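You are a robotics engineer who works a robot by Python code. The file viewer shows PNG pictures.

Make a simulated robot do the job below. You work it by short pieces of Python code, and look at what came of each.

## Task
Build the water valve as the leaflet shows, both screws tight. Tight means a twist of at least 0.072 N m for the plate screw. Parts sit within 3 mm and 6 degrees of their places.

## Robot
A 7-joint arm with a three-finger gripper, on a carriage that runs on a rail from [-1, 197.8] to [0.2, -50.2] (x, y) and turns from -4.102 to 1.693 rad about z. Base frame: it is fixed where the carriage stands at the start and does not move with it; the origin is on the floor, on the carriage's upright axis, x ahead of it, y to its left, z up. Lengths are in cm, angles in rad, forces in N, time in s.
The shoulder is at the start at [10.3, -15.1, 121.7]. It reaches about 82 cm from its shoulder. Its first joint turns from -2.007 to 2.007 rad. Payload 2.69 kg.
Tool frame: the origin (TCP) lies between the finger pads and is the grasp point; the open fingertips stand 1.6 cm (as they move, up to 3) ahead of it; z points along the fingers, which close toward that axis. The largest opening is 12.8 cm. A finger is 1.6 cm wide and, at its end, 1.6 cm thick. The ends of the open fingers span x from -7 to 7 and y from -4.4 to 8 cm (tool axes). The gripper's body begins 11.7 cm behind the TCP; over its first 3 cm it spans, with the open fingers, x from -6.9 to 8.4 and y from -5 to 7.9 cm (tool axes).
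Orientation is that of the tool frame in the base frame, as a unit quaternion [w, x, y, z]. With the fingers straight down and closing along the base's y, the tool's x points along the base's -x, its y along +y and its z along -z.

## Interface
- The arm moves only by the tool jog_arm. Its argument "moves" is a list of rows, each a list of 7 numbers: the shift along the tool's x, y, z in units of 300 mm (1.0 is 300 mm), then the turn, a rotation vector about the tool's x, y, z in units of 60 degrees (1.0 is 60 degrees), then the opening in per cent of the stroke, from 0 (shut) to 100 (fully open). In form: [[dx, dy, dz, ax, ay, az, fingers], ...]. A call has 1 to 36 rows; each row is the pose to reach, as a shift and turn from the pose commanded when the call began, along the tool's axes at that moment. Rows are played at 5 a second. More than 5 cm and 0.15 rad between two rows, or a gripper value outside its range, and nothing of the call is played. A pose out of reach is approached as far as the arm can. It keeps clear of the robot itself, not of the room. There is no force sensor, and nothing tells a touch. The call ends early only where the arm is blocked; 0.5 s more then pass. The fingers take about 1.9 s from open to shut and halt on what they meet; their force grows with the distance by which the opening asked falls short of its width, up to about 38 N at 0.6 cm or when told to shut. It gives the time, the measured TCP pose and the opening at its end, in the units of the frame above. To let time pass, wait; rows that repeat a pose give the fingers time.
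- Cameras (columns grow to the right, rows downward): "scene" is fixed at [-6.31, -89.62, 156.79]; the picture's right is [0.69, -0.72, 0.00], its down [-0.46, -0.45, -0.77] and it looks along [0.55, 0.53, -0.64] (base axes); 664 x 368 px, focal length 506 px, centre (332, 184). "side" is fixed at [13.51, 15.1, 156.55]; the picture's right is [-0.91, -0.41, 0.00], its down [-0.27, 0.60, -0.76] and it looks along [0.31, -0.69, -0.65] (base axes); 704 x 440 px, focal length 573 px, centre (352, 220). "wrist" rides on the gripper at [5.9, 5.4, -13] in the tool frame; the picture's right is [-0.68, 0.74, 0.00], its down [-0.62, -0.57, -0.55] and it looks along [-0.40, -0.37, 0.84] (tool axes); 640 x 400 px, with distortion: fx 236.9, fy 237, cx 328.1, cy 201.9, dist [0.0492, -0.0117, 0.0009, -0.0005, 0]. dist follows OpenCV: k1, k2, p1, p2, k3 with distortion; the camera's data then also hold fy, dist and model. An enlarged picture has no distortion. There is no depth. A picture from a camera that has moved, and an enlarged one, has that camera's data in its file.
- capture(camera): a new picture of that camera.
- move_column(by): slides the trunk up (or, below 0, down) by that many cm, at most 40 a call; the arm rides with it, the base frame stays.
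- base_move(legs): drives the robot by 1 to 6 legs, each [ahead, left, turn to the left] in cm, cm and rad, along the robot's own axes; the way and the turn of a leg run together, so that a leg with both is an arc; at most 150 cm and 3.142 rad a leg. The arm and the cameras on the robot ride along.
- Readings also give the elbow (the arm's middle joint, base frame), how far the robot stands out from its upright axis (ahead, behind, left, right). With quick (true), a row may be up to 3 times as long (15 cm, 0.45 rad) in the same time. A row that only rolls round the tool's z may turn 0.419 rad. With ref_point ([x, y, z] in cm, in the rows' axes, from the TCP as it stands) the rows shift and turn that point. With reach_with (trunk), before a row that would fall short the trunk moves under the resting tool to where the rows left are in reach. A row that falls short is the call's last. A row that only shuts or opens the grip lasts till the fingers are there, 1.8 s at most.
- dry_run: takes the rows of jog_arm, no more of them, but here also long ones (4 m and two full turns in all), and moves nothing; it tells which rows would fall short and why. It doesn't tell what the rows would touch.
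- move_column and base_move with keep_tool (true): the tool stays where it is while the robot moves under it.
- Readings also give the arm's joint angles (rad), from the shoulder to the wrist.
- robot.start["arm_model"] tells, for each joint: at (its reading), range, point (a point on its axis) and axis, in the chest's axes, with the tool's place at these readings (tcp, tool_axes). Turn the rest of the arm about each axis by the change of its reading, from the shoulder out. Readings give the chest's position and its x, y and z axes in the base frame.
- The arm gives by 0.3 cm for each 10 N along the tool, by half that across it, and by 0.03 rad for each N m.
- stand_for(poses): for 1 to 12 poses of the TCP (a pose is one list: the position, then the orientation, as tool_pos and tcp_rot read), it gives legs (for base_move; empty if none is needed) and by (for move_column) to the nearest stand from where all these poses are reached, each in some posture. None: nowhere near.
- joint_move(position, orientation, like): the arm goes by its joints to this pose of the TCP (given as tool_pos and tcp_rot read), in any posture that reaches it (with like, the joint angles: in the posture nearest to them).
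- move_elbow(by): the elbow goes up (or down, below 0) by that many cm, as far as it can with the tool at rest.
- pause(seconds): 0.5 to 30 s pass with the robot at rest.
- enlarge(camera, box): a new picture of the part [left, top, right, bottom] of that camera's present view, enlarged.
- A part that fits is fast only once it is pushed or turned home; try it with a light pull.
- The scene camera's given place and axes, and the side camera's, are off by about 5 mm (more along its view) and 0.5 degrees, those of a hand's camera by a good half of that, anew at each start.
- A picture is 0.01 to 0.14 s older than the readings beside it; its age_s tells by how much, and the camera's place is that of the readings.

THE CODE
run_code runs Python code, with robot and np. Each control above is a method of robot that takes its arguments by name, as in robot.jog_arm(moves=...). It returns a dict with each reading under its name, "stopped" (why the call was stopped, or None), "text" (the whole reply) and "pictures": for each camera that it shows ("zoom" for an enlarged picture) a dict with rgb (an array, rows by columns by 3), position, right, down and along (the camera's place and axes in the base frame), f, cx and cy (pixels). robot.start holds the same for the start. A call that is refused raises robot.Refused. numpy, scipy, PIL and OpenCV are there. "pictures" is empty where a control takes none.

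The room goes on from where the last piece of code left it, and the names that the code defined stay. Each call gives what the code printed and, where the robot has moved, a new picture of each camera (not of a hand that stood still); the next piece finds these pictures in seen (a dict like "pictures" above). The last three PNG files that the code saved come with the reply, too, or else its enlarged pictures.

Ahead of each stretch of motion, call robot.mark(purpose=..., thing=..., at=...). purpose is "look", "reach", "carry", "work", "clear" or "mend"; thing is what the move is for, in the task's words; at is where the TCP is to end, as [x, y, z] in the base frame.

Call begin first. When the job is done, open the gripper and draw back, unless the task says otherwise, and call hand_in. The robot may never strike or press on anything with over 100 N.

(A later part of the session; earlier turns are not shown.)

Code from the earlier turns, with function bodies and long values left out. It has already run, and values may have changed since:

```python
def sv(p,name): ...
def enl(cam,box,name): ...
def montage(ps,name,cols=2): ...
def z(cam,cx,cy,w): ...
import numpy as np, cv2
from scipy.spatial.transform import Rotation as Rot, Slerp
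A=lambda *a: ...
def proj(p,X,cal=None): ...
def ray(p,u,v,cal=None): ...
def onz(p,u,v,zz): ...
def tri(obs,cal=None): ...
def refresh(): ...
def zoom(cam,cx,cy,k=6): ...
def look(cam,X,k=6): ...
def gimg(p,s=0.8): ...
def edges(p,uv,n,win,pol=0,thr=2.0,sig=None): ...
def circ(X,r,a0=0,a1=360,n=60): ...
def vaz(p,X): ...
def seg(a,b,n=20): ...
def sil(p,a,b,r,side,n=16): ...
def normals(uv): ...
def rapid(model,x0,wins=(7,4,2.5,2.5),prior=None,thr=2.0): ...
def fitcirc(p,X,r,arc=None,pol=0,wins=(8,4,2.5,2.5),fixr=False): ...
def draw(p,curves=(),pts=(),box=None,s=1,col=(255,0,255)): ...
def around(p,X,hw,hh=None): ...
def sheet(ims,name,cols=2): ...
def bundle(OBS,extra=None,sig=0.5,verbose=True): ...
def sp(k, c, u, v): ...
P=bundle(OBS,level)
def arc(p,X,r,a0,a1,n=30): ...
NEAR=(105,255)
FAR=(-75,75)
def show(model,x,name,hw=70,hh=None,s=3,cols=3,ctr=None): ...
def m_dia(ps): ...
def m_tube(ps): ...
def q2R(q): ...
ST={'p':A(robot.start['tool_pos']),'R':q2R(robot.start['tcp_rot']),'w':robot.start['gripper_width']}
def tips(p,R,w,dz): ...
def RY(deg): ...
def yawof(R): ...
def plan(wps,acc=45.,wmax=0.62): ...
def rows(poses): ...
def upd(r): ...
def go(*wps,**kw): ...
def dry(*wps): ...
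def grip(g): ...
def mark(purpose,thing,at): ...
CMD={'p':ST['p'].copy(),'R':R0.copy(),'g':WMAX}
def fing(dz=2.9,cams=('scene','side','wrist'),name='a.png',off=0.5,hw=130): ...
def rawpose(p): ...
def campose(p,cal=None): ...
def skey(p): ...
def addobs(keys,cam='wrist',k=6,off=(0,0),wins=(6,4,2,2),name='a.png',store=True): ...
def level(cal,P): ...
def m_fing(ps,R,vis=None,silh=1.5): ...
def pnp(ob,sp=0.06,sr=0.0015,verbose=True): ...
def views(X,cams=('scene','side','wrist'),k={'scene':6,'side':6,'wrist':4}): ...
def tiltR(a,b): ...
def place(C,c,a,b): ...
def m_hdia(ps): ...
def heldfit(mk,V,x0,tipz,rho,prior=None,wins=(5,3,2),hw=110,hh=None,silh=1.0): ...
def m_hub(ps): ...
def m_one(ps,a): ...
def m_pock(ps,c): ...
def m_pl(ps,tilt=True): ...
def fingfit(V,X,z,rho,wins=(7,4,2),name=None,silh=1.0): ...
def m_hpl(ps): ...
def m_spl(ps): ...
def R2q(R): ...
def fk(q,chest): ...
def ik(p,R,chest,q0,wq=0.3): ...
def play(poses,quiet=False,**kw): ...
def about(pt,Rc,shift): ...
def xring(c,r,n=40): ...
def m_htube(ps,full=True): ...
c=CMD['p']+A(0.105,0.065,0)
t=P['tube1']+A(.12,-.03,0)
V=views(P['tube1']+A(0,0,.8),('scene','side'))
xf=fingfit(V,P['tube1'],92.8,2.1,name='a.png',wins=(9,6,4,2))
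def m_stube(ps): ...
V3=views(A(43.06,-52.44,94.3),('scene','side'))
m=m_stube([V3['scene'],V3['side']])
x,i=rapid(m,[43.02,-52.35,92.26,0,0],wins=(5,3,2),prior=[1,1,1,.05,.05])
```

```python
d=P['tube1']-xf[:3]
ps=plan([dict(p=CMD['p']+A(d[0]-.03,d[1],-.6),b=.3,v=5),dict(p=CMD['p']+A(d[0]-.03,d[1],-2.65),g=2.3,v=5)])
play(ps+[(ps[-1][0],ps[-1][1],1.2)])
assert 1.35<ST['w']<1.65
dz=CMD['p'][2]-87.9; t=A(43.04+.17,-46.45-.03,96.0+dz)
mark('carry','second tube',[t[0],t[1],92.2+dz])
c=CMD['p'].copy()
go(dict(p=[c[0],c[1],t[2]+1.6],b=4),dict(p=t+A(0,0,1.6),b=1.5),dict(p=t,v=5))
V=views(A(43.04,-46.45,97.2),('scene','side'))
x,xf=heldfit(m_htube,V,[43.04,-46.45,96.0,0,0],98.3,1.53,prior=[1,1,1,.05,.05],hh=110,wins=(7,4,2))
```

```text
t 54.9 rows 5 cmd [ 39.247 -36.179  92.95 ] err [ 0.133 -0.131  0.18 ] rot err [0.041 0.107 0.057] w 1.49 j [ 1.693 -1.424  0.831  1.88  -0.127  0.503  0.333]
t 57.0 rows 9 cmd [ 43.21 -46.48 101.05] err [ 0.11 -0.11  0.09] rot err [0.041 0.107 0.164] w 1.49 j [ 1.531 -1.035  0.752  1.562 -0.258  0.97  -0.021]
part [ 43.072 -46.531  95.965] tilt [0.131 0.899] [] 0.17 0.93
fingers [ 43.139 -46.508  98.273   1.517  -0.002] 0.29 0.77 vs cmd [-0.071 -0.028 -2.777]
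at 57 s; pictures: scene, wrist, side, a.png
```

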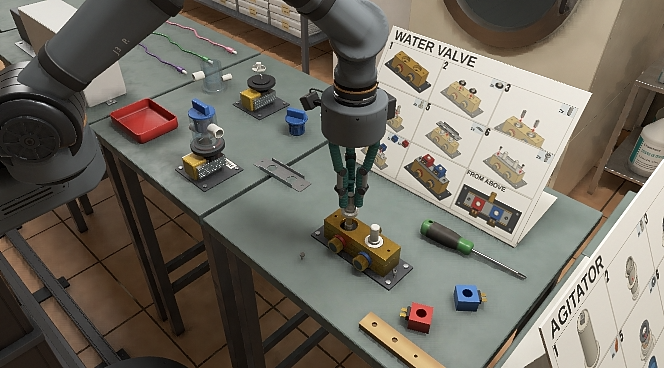

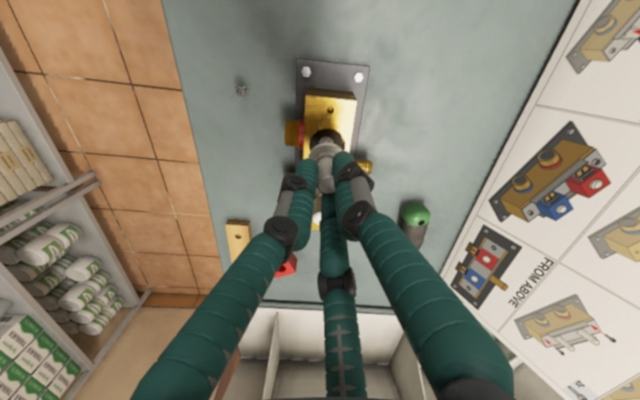

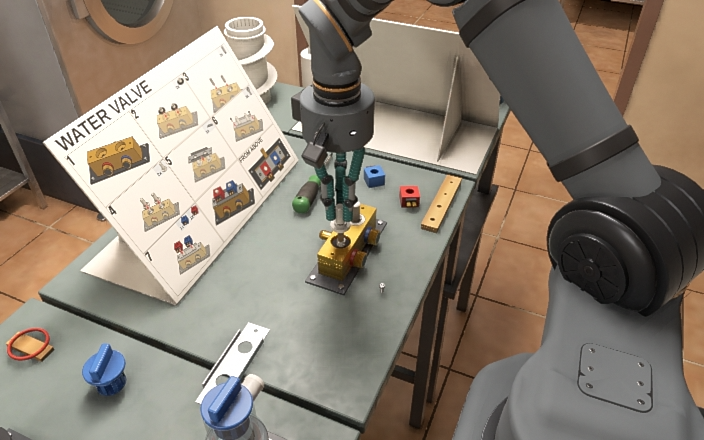

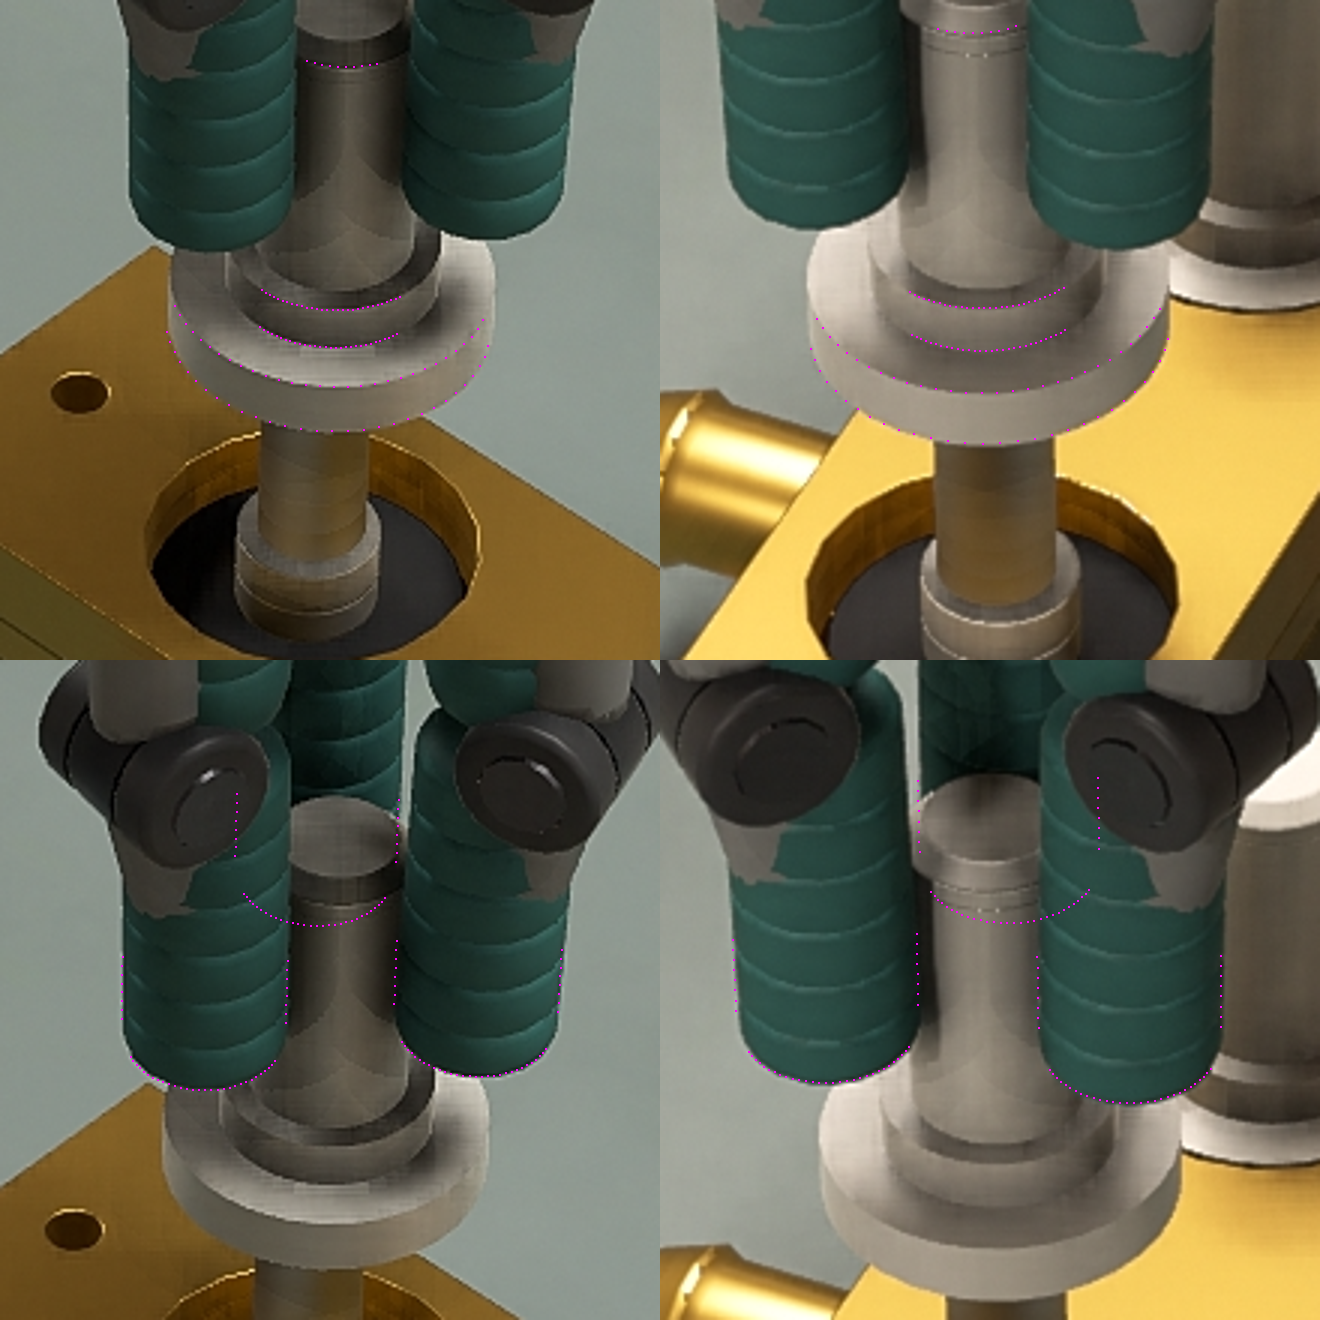

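```python
c=CMD['p']+A(-0.04,0.06,0)
go(dict(p=c+A(0,0,-.2),v=2,b=.15),dict(p=c+A(0,0,-2.65),v=2.5))
V=views(A(43.04,-46.45,94.5),('scene','side'))
x,xf=heldfit(m_htube,V,[43.03,-46.45,93.3,0,0],95.6,1.52,prior=[1,1,1,.05,.05],hh=110,wins=(7,4,2))
d=A(43.04,-46.435,0)-x[:3]
assert np.hypot(*d[:2])<0.15 and x[2]<93.45
c=CMD['p']+A(d[0],d[1]-.02,0)
go(dict(p=c+A(0,0,-.12),v=1.5,b=.08),dict(p=c+A(0,0,92.24-x[2]-.22),v=1.6))
V=views(A(43.04,-46.45,93.7),('scene','side'))
x,xf=heldfit(lambda ps:m_htube(ps,False),V,[43.04,-46.43,92.24,0,0],94.53,1.52,prior=[1,1,1,.05,.05],hh=110,wins=(7,4,2))
```

```text
t 58.5 rows 6 cmd [ 43.17 -46.42  98.4 ] err [ 0.12 -0.05  0.01] rot err [ 0.23   0.28  -0.091] w 1.49 j [ 1.539 -1.045  0.808  1.576 -0.234  0.887  0.005]
part [ 42.99  -46.457  93.354] tilt [0.286 1.127] [] 0.19 0.93
fingers [ 43.066 -46.439  95.667   1.514   0.002] 0.19 0.78 vs cmd [-0.104 -0.019 -2.733]
t 59.7 rows 5 cmd [ 43.22  -46.418  97.066] err [ 0.17  -0.012  0.414] rot err [0.041 0.107 0.057] w 1.49 j [ 1.539 -1.045  0.834  1.576 -0.223  0.853  0.014]
part [ 43.067 -46.425  92.293] tilt [0.326 0.943] [] 0.27 0.89
fingers [ 43.14  -46.416  94.605   1.516  -0.001] 0.25 0.79 vs cmd [-0.08   0.001 -2.461]
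at 60 s; pictures: scene, wrist, side, a.png
```

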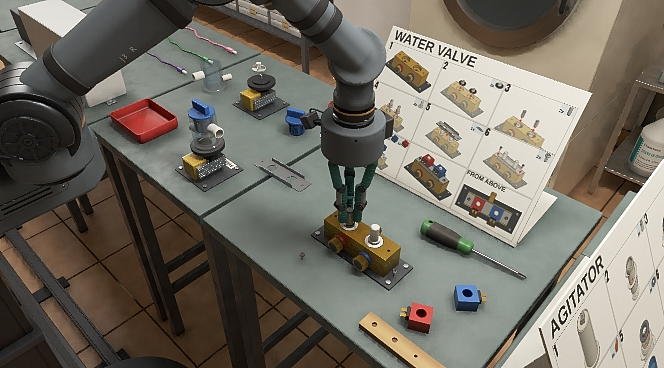

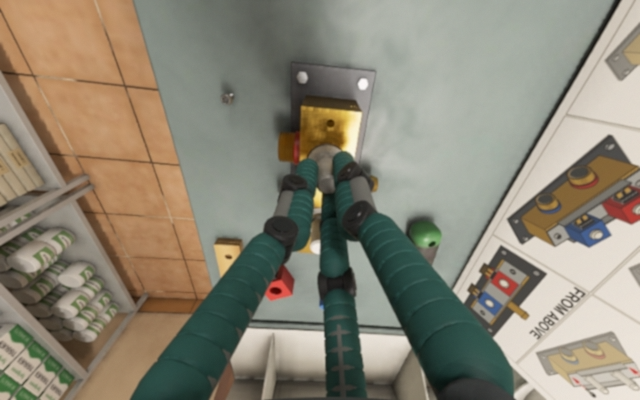

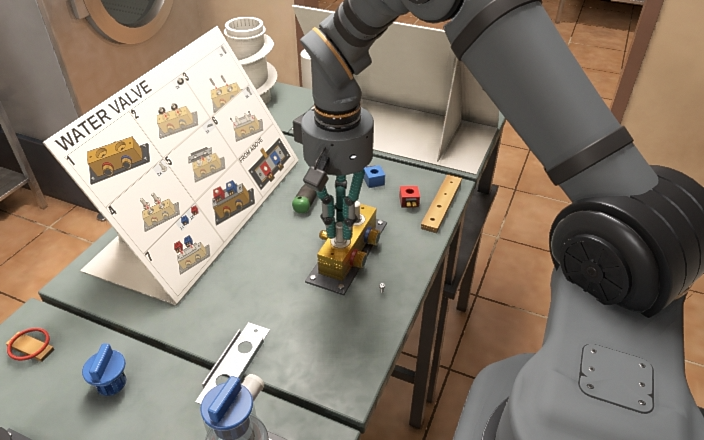

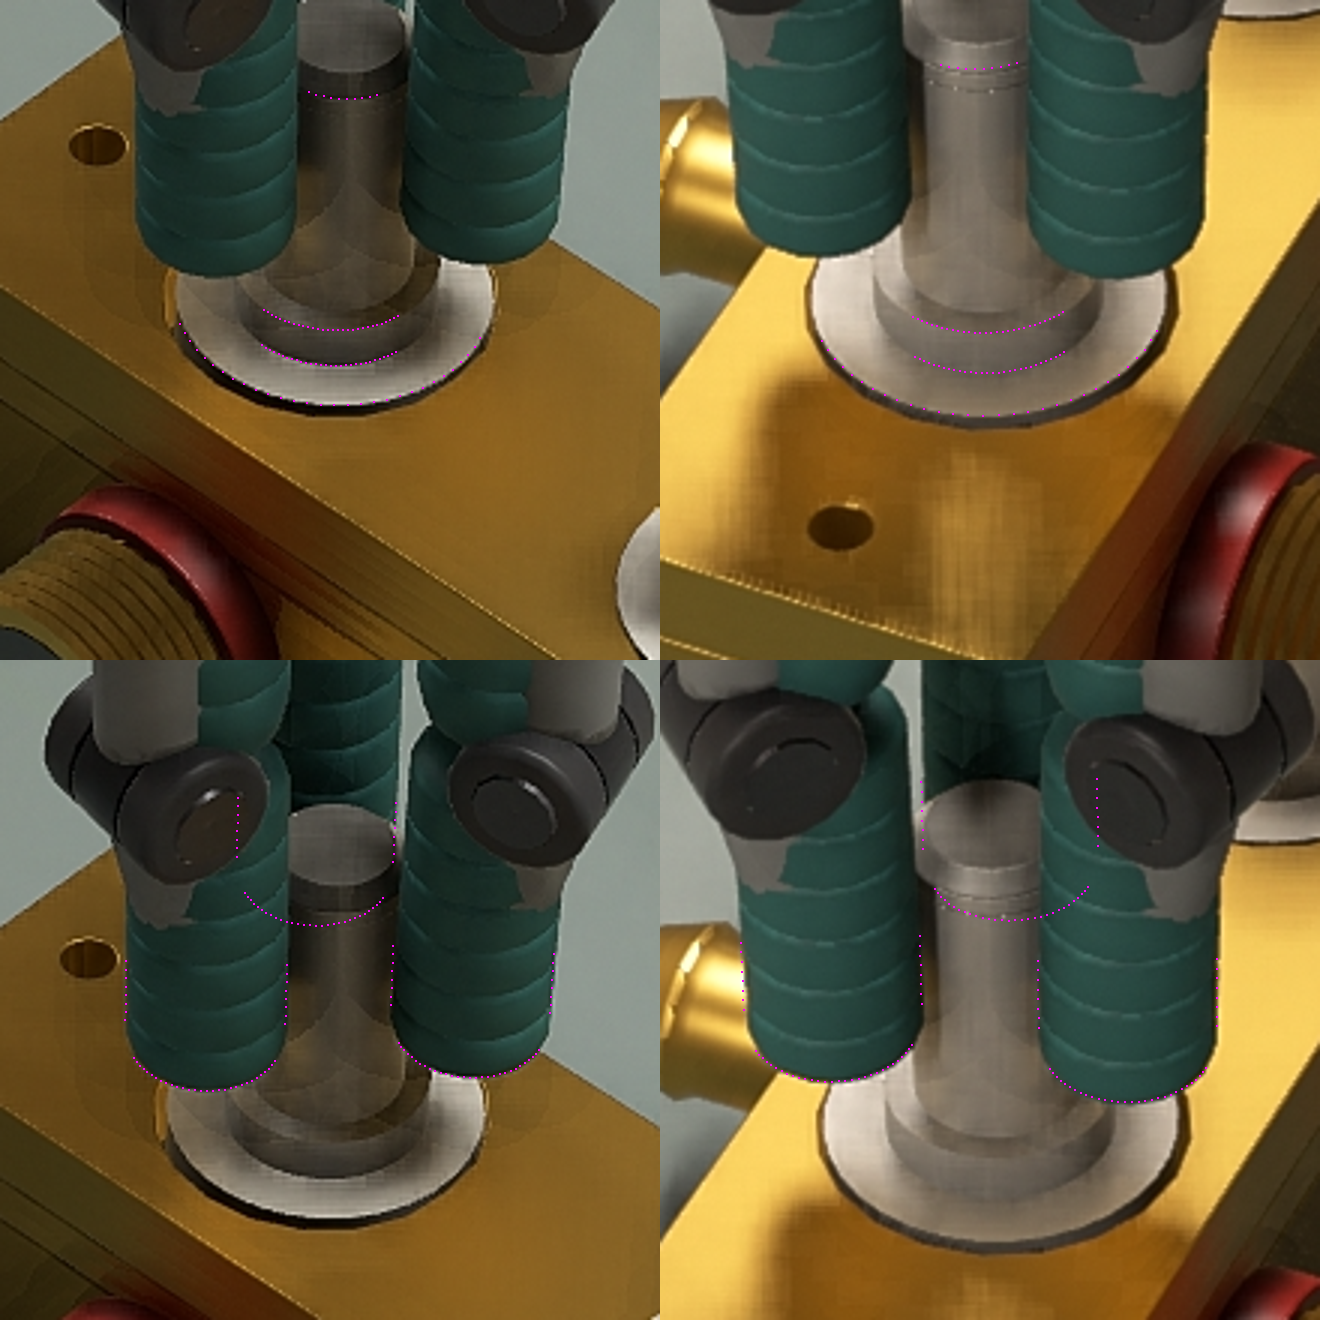

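```python
VP=views([48.6,-22,88.3],('scene','side'),{'scene':6,'side':4.5})
def Rz(a): return Rot.from_euler('z',a).as_matrix()
def plate_curves(p,c,R,dim,free=True,big=True):
    L,Wd,Lw,Hw1,Hw2,Wo,rb=dim; T=lambda C:np.atleast_2d(C)@R.T+A(c); o=[]
    for s in (1,-1):
        o+=[T(circ([0,s*6.2,0],.303,n=30))]
        if big: o+=[T(circ([0,s*3,0],rb,n=40))]
        o+=[T(seg([-Wd+.15,s*L,0],[Wd-.15,s*L,0],12))]
        for t in (1,-1): o+=[T(seg([t*Wd,s*(Lw+.5),0],[t*Wd,s*(L-.1),0],6))]
    o+=[T(seg([-Wo,-Lw+.2,Hw1],[-Wo,Lw-.2,Hw1],30)),T(seg([Wo,-Lw+.2,Hw2],[Wo,Lw-.2,Hw2],30))]
    return o
m=lambda x:[(p,C,0) for p in VP.values() for C in plate_curves(p,x[:3],Rz(x[3]),x[4:])]
x0=[48.6,-22.0,88.046,0,7.5,1.8,5.2,.85,.85,1.95,1.12]
sheet([draw(p,[C for q,C,_ in m(A(x0)) if q is p],s=1.3) for p in VP.values()],'a.png',1)
```

```text
at 60 s; pictures: a.png
```

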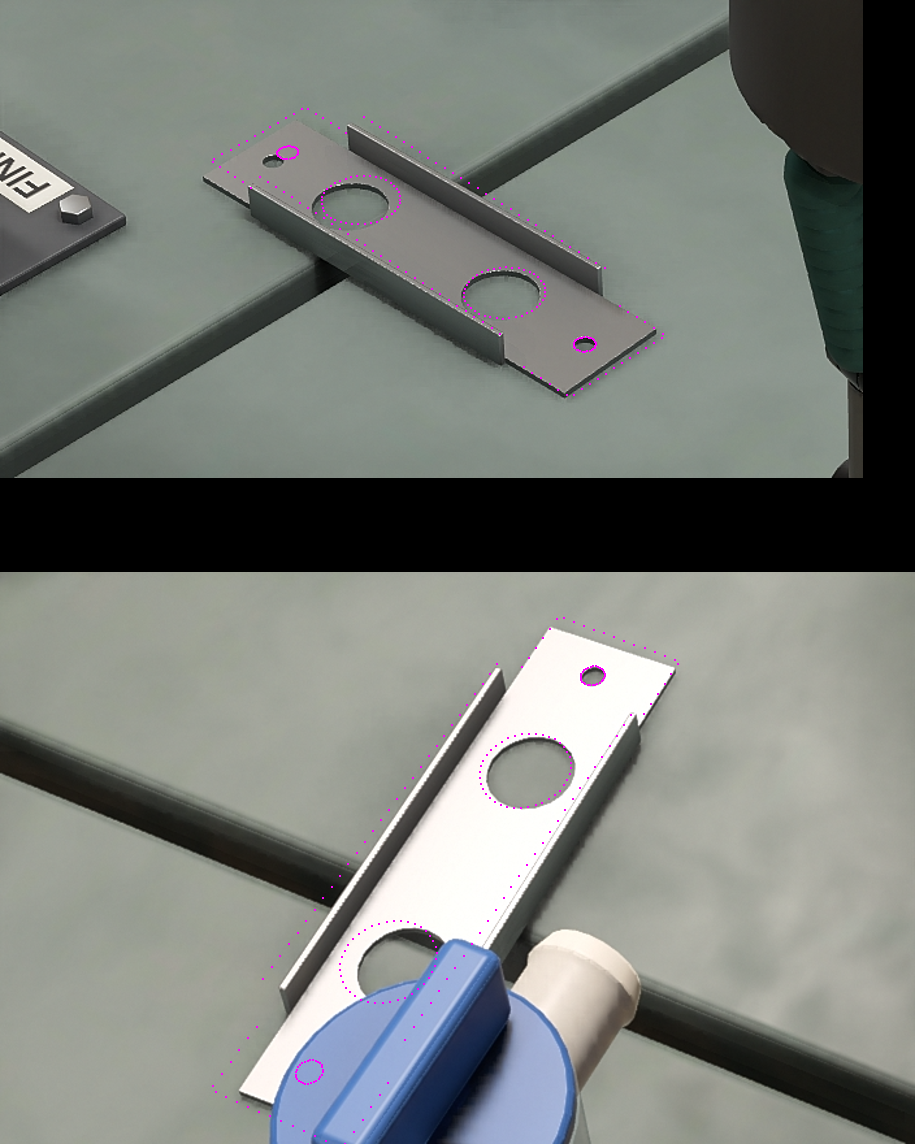

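```python
h2=onz(VP['scene'],272/1.3,161/1.3,88.046); h1=P['ph']; print(h2,np.linalg.norm(h2-h1)); ang=np.arctan2(-(h2-h1)[0],(h2-h1)[1])
x0=[*((h1+h2)/2),ang,7.3,1.75,5.1,.85,.85,1.9,1.09]
x,i=rapid(m,x0,wins=(5,3,2,1.5)); print(x,np.degrees(x[3]),i['med'],i['inl']); PLT=x.copy(); PDIM=x[4:].copy()
sheet([draw(p,[C for q,C,_ in m(x) if q is p],box=around(p,x[:3],230,190 if p['cam']=='side' else 130),s=2.5) for p in VP.values()],'a.png',1)
```

```text
[ 48.034 -15.75   88.046] 12.458000906563326
[ 48.307 -22.004  88.05    0.044   7.199   1.818 -20.178   0.778   0.768   1.918   1.087] 2.5404030364235055 0.16 0.55
at 60 s; pictures: a.png
```

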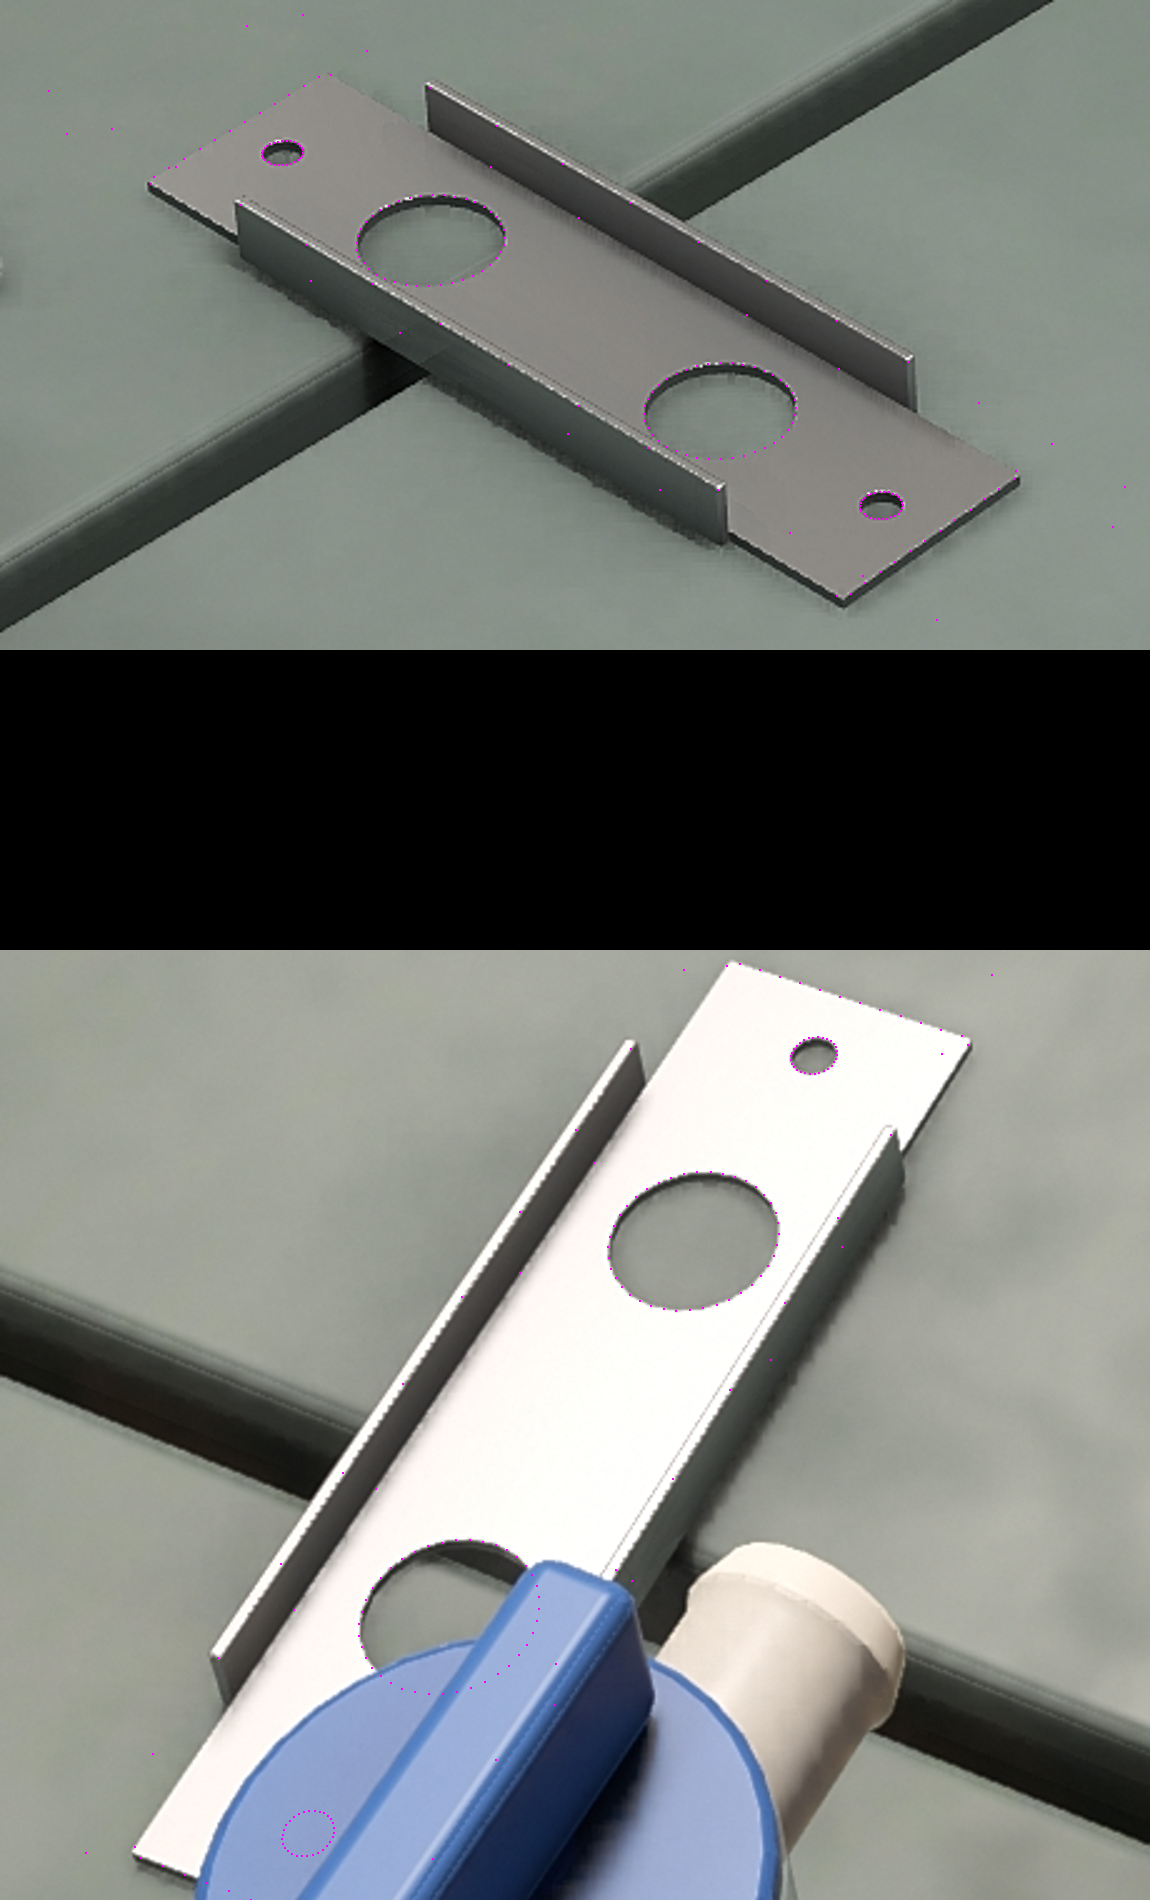

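```python
b=[int(round(v)) for v in around(VP['scene'],PLT[:3],230,130)]
for u,v in [(722,486),(237,203),(911,357),(428,84)]:
    print(Rz(PLT[3]).T@(onz(VP['scene'],b[0]+u/2.5,b[1]+v/2.5,88.85)-PLT[:3]))
x0=PLT.copy(); x0[6]=5.0
x,i=rapid(m,x0,wins=(3,2,1.5),prior=[1,1,1,1,1,1,1e-4,1,1,1,1]); print(x,np.degrees(x[3]),i['med'],i['inl']); PLT=x.copy(); PDIM=x[4:].copy()
YP=-30+np.degrees(PLT[3]); rho=(3.9+1.6)/1.5; offx=rho-.8-1.95
gc=PLT[:3]+Rz(PLT[3])@A(offx,0,0); print('grip centre',gc,'w',2*(rho-.8))
mark('clear','second tube',CMD['p']+A(0,0,3))
grip(2.6)
t=gc+A(.15,-.02,0)
mark('reach','plate',[t[0],t[1],91.2])
go(dict(p=CMD['p']+A(0,0,2.8),v=7,b=.5),dict(p=CMD['p']+A(0,0,4.3),b=1.2,v=10),dict(p=[t[0],t[1],99.5],R=RY(YP),g=7.0,b=4.5),dict(p=[t[0],t[1],92.9],v=10))
V=views(gc+A(0,0,1.8),('scene','side'),{'scene':5,'side':3.5}); xf=fingfit(V,gc,89.95,4.3,wins=(9,6,4,2))
mf=m_fing(list(V.values()),CMD['R'],silh=1.0); sheet(show(mf,xf,None,200,180,s=2),'a.png')
```

```text
[-1.837 -4.9    0.8  ]
[-1.932  4.999  0.8  ]
[ 2.003 -4.894  0.8  ]
[1.936 5.019 0.8  ]
[ 48.304 -22.005  88.052   0.045   7.198   1.818   5.      0.781   0.762   1.921   1.088] 2.5590500702386683 0.19 0.87
grip centre [ 49.22  -21.964  88.052] w 5.7333333333333325
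t 60.5 rows 1 cmd [ 43.22  -46.418  97.066] err [ 0.12  -0.052  0.104] rot err [0.    0.    0.057] w 2.64 j [ 1.543 -1.049  0.838  1.58  -0.22   0.843  0.017]
t 63.7 rows 14 cmd [ 49.37  -21.984  92.9  ] err [0.03  0.034 0.3  ] rot err [0.082 0.334 0.008] w 7.04 j [ 1.374 -1.482  0.929  1.644 -0.166  0.665  0.412]
fingers [ 49.239 -21.929  90.21    4.314   0.001] 0.2 0.98 vs cmd [-0.13   0.055 -2.69 ]
at 64 s; pictures: scene, wrist, side, a.png
```

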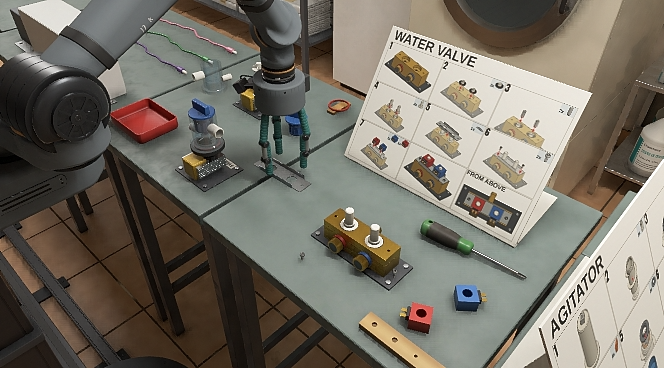

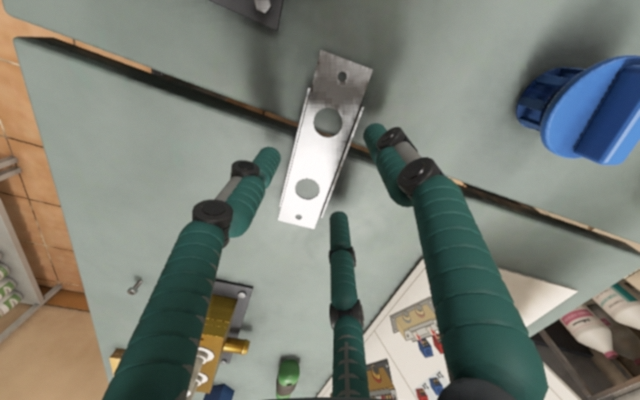

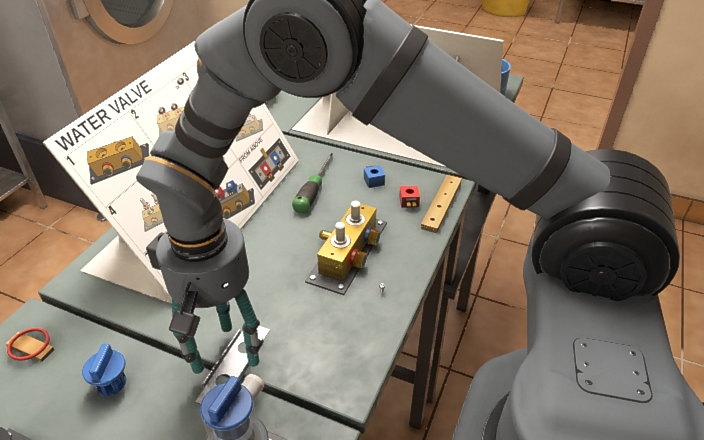

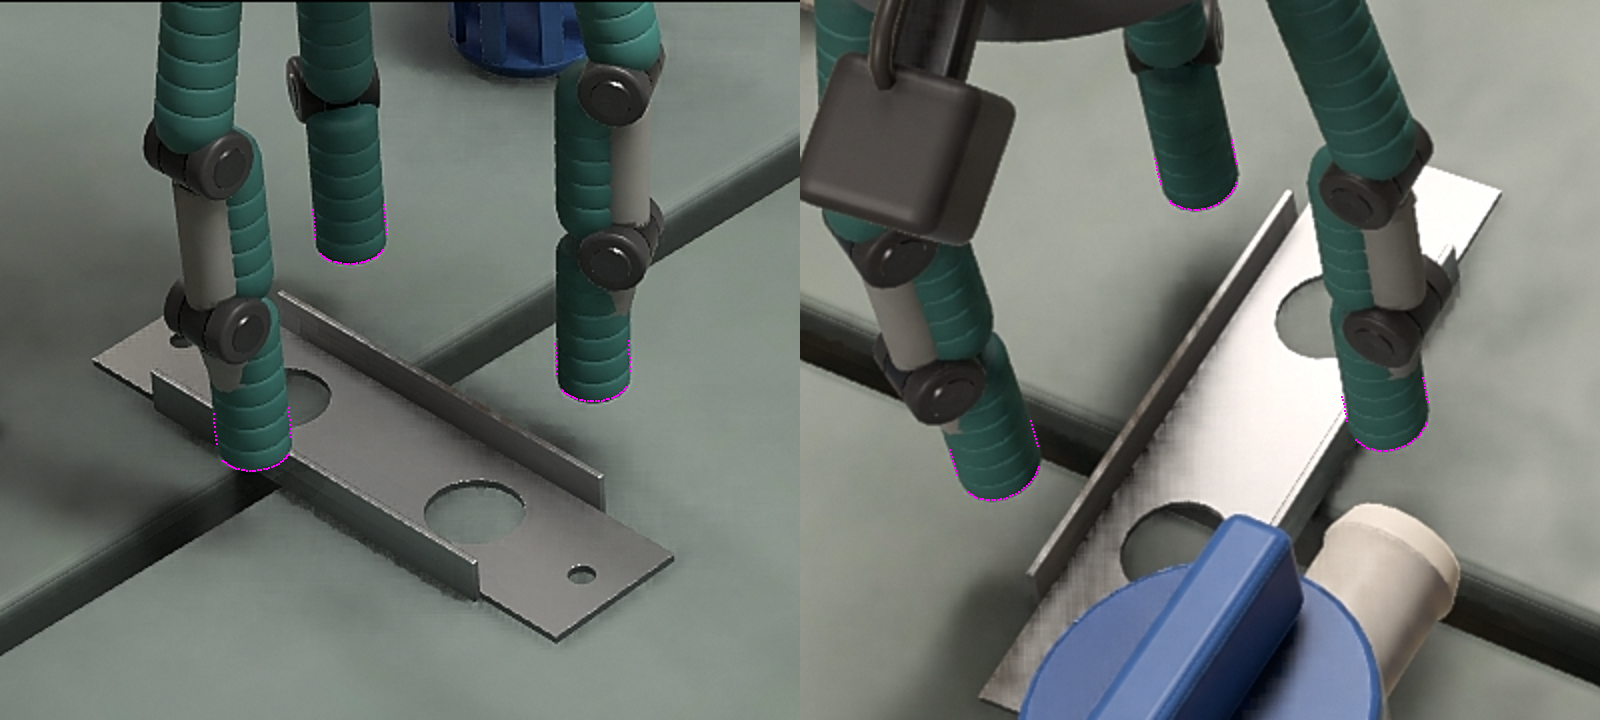

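```python
TU={}; ims=[]
for k,c0 in [('R',[43.067,-46.425]),('B',[43.02,-52.33])]:
    V3=views(A(*c0,94.3),('scene','side')); m3=m_stube([V3['scene'],V3['side']]); x,i=rapid(m3,[*c0,92.27,0,0],wins=(5,3,2),prior=[1,1,1,.05,.05]); print(k,x[:3],np.degrees(x[3:]),i['med'],i['inl']); ims+=show(m3,x,None,80,100,s=2); TU[k]=x
sheet(ims,'b.png',4)
d=gc-xf[:3]
ps=plan([dict(p=CMD['p']+A(d[0],d[1],-1.82),g=6.7,v=4)])
play(ps+[(ps[-1][0],ps[-1][1],5.3)])
V=views(gc+A(0,0,.8),('scene','side'),{'scene':5,'side':3.5}); xf=fingfit(V,gc,88.25,3.66,wins=(7,4,2))
def m_plate(ps,big=True):
    def m(x): return [(p,C,0) for p in ps for C in plate_curves(p,x[:3],tiltR(x[3],x[4])@Rz(x[5]),PDIM,big=big)]
    return m
mp=m_plate(list(V.values())); x,i=rapid(mp,[*PLT[:3],0,0,PLT[3]],wins=(5,3,2)); print('plate',x[:3],np.degrees(x[3:]),i['med'],i['inl'])
sheet(show(mp,x,None,200,180,s=2),'a.png')
```

```text
R [ 43.099 -46.449  92.288] [0.057 0.098] 0.22 0.93
B [ 43.033 -52.364  92.289] [-0.062  0.013] 0.18 0.95
t 65.7 rows 4 cmd [ 49.35  -22.018  91.08 ] err [0.21  0.188 0.22 ] rot err [0.082 0.334 0.008] w 5.76 j [ 1.372 -1.478  0.979  1.634 -0.154  0.62   0.422]
fingers [ 49.215 -21.992  88.263   3.692   0.003] 0.38 0.66 vs cmd [-0.135  0.026 -2.817]
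plate [ 48.271 -22.016  88.059] [ 0.028 -0.046  2.667] 0.21 0.72
at 66 s; pictures: scene, wrist, side, b.png, a.png
```

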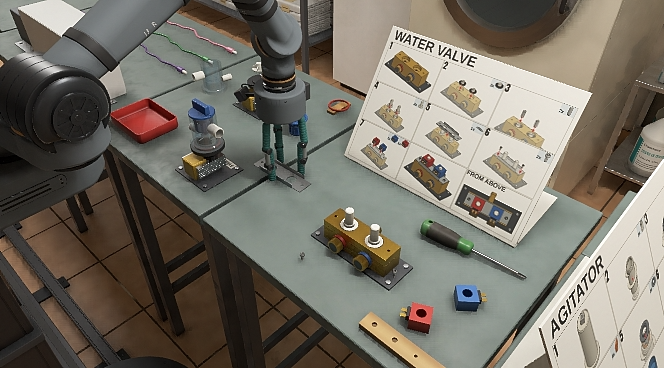

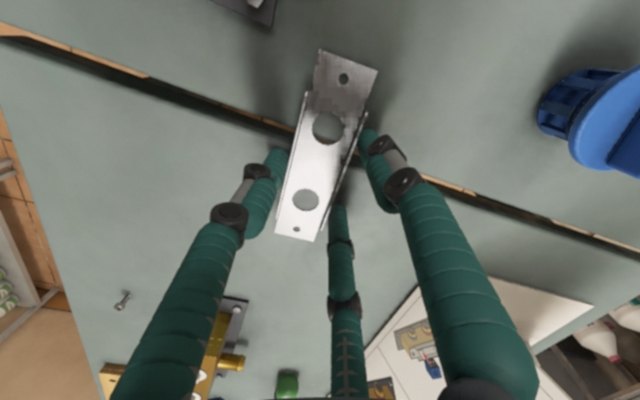

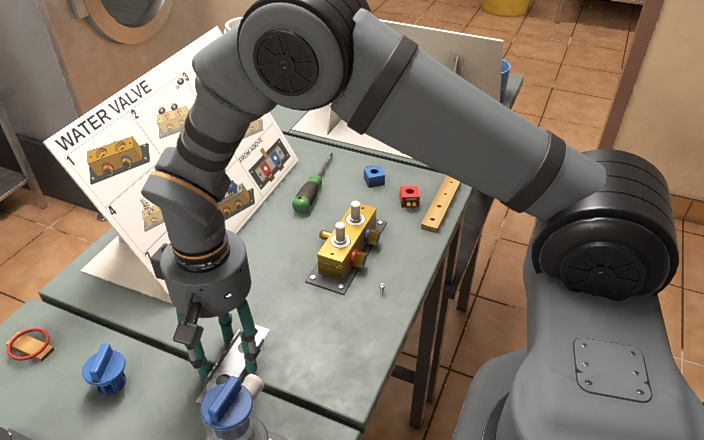

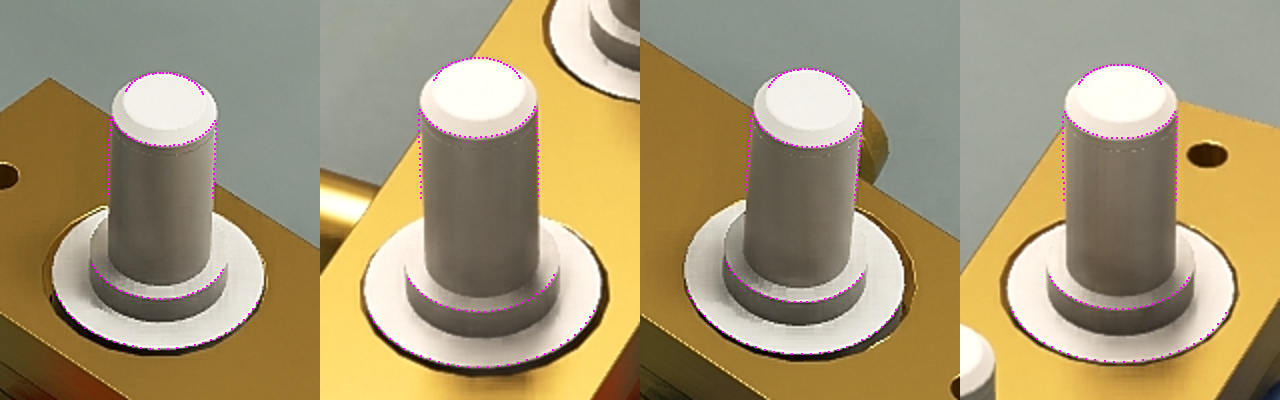

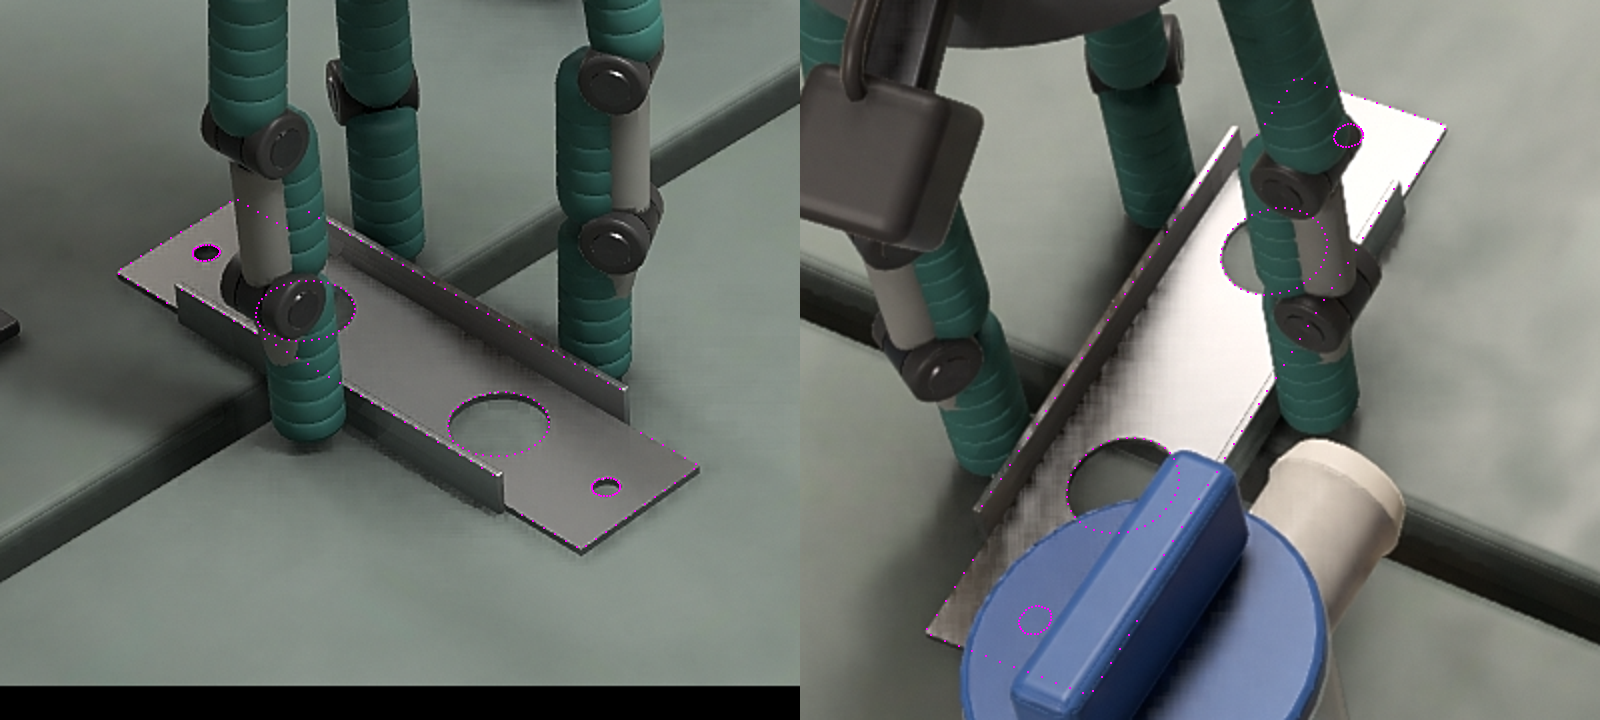

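```python
pc=x.copy(); dyaw=np.radians(-0.3)-pc[5]; off=Rz(dyaw)@(CMD['p']-pc[:3]); Rn=Rz(dyaw)@CMD['R']
t=A(43.066,-49.406,97.05)+off
mark('carry','plate',t+A(0,0,-4))
c=CMD['p'].copy()
go(dict(p=c+A(0,-1,10.5),b=6,v=14),dict(p=t+A(0,0,1.6),R=Rn,b=1.5,v=16),dict(p=t,v=5))
KP={'scene':5.5,'side':5}
V=views([43.06,-49.4,96.5],('scene','side'),KP)
mp=m_plate(list(V.values())); x,i=rapid(mp,[43.066,-49.406,97.05,0,0,np.radians(-.3)],wins=(7,5,3,2)); print('plate',x[:3],np.degrees(x[3:]),i['med'],i['inl'])
sheet(show(mp,x,None,260,170,s=2),'a.png',1)
```

```text
t 69.2 rows 15 cmd [ 44.143 -49.464 100.071] err [ 0.137 -0.006  0.269] rot err [-0.09  -0.332  0.029] w 5.76 j [ 1.497 -0.944  0.833  1.468 -0.258  0.976 -0.281]
plate [ 43.156 -49.423  97.024] [-0.226 -0.169 -0.433] 0.41 0.67
at 69 s; pictures: scene, wrist, side, a.png
```

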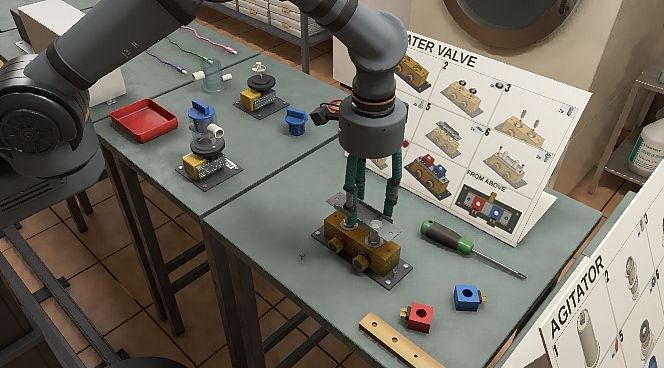

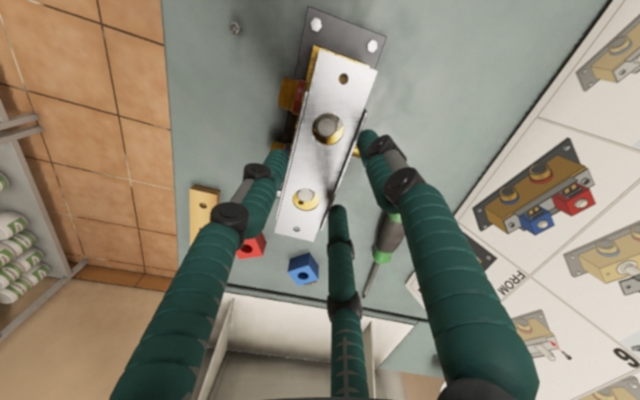

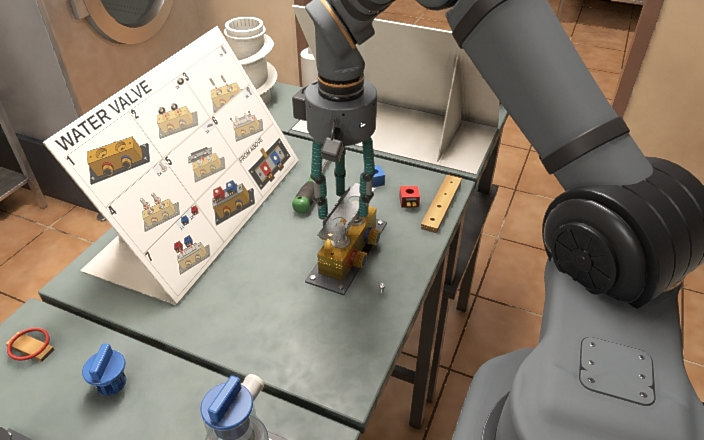

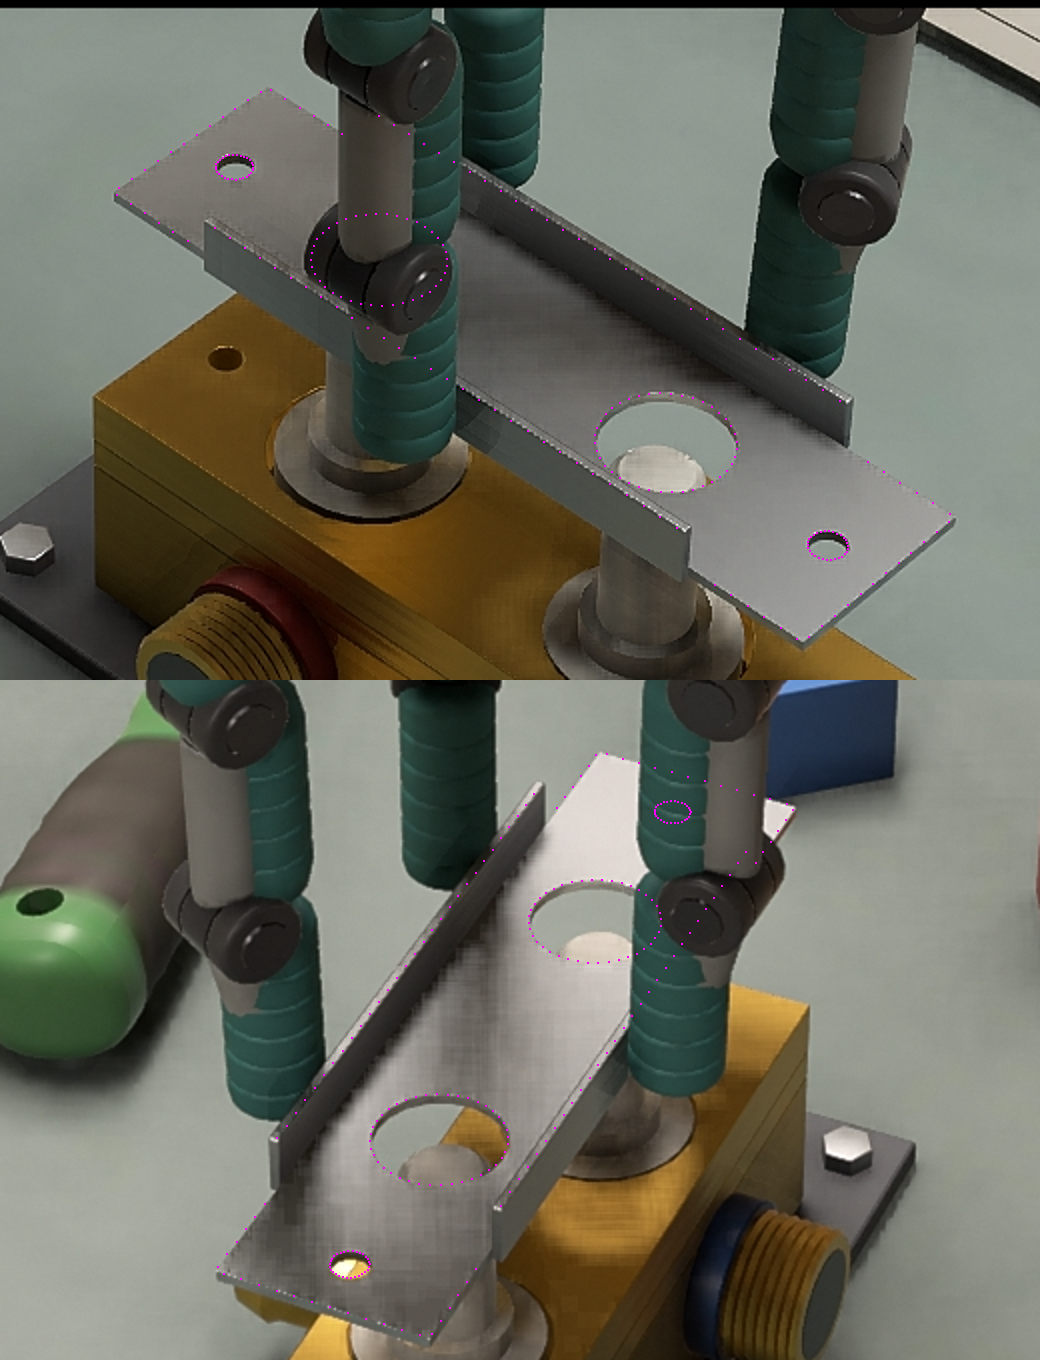

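```python
c=CMD['p']+A(-0.09,0.0,0); Rn=Rz(np.radians(-.15))@CMD['R']
go(dict(p=c+A(0,0,-.3),R=Rn,v=2.5,b=.2),dict(p=c+A(0,0,-3.3),v=3))
def platefit(x0,wins=(5,3,2),big=True):
    V=views([43.06,-49.4,x0[2]-.3],('scene','side'),KP)
    mp=m_plate(list(V.values()),big); x,i=rapid(mp,x0,wins=wins); print('plate',x[:3],np.degrees(x[3:]),i['med'],i['inl'])
    R=tiltR(x[3],x[4])@Rz(x[5])
    print(' big holes',x[:3]+R@A(0,3,0),x[:3]+R@A(0,-3,0)); print(' screw holes off',x[:3]+R@A(0,6.2,0)-P['hR'],x[:3]+R@A(0,-6.2,0)-P['hB'])
    sheet(show(mp,x,None,260,170,s=2),'a.png',1); return x,V
x,V=platefit([43.066,-49.41,93.72,0,0,np.radians(-.58)],big=False)
print(TU)
```

```text
t 70.7 rows 6 cmd [ 44.053 -49.464  96.771] err [ 0.077 -0.056  0.259] rot err [-0.091 -0.332  0.179] w 5.76 j [ 1.536 -0.99   0.913  1.449 -0.236  0.902 -0.253]
plate [ 43.068 -49.417  93.784] [-0.218 -0.264 -0.438] 0.25 0.79
 big holes [ 43.091 -46.417  93.773] [ 43.045 -52.417  93.796]
 screw holes off [0.087 0.006 0.936] [-0.062  0.006  0.983]
{'R': array([ 43.099, -46.449,  92.288,   0.001,   0.002]), 'B': array([ 43.033, -52.364,  92.289,  -0.001,   0.   ])}
at 71 s; pictures: scene, wrist, side, a.png
```

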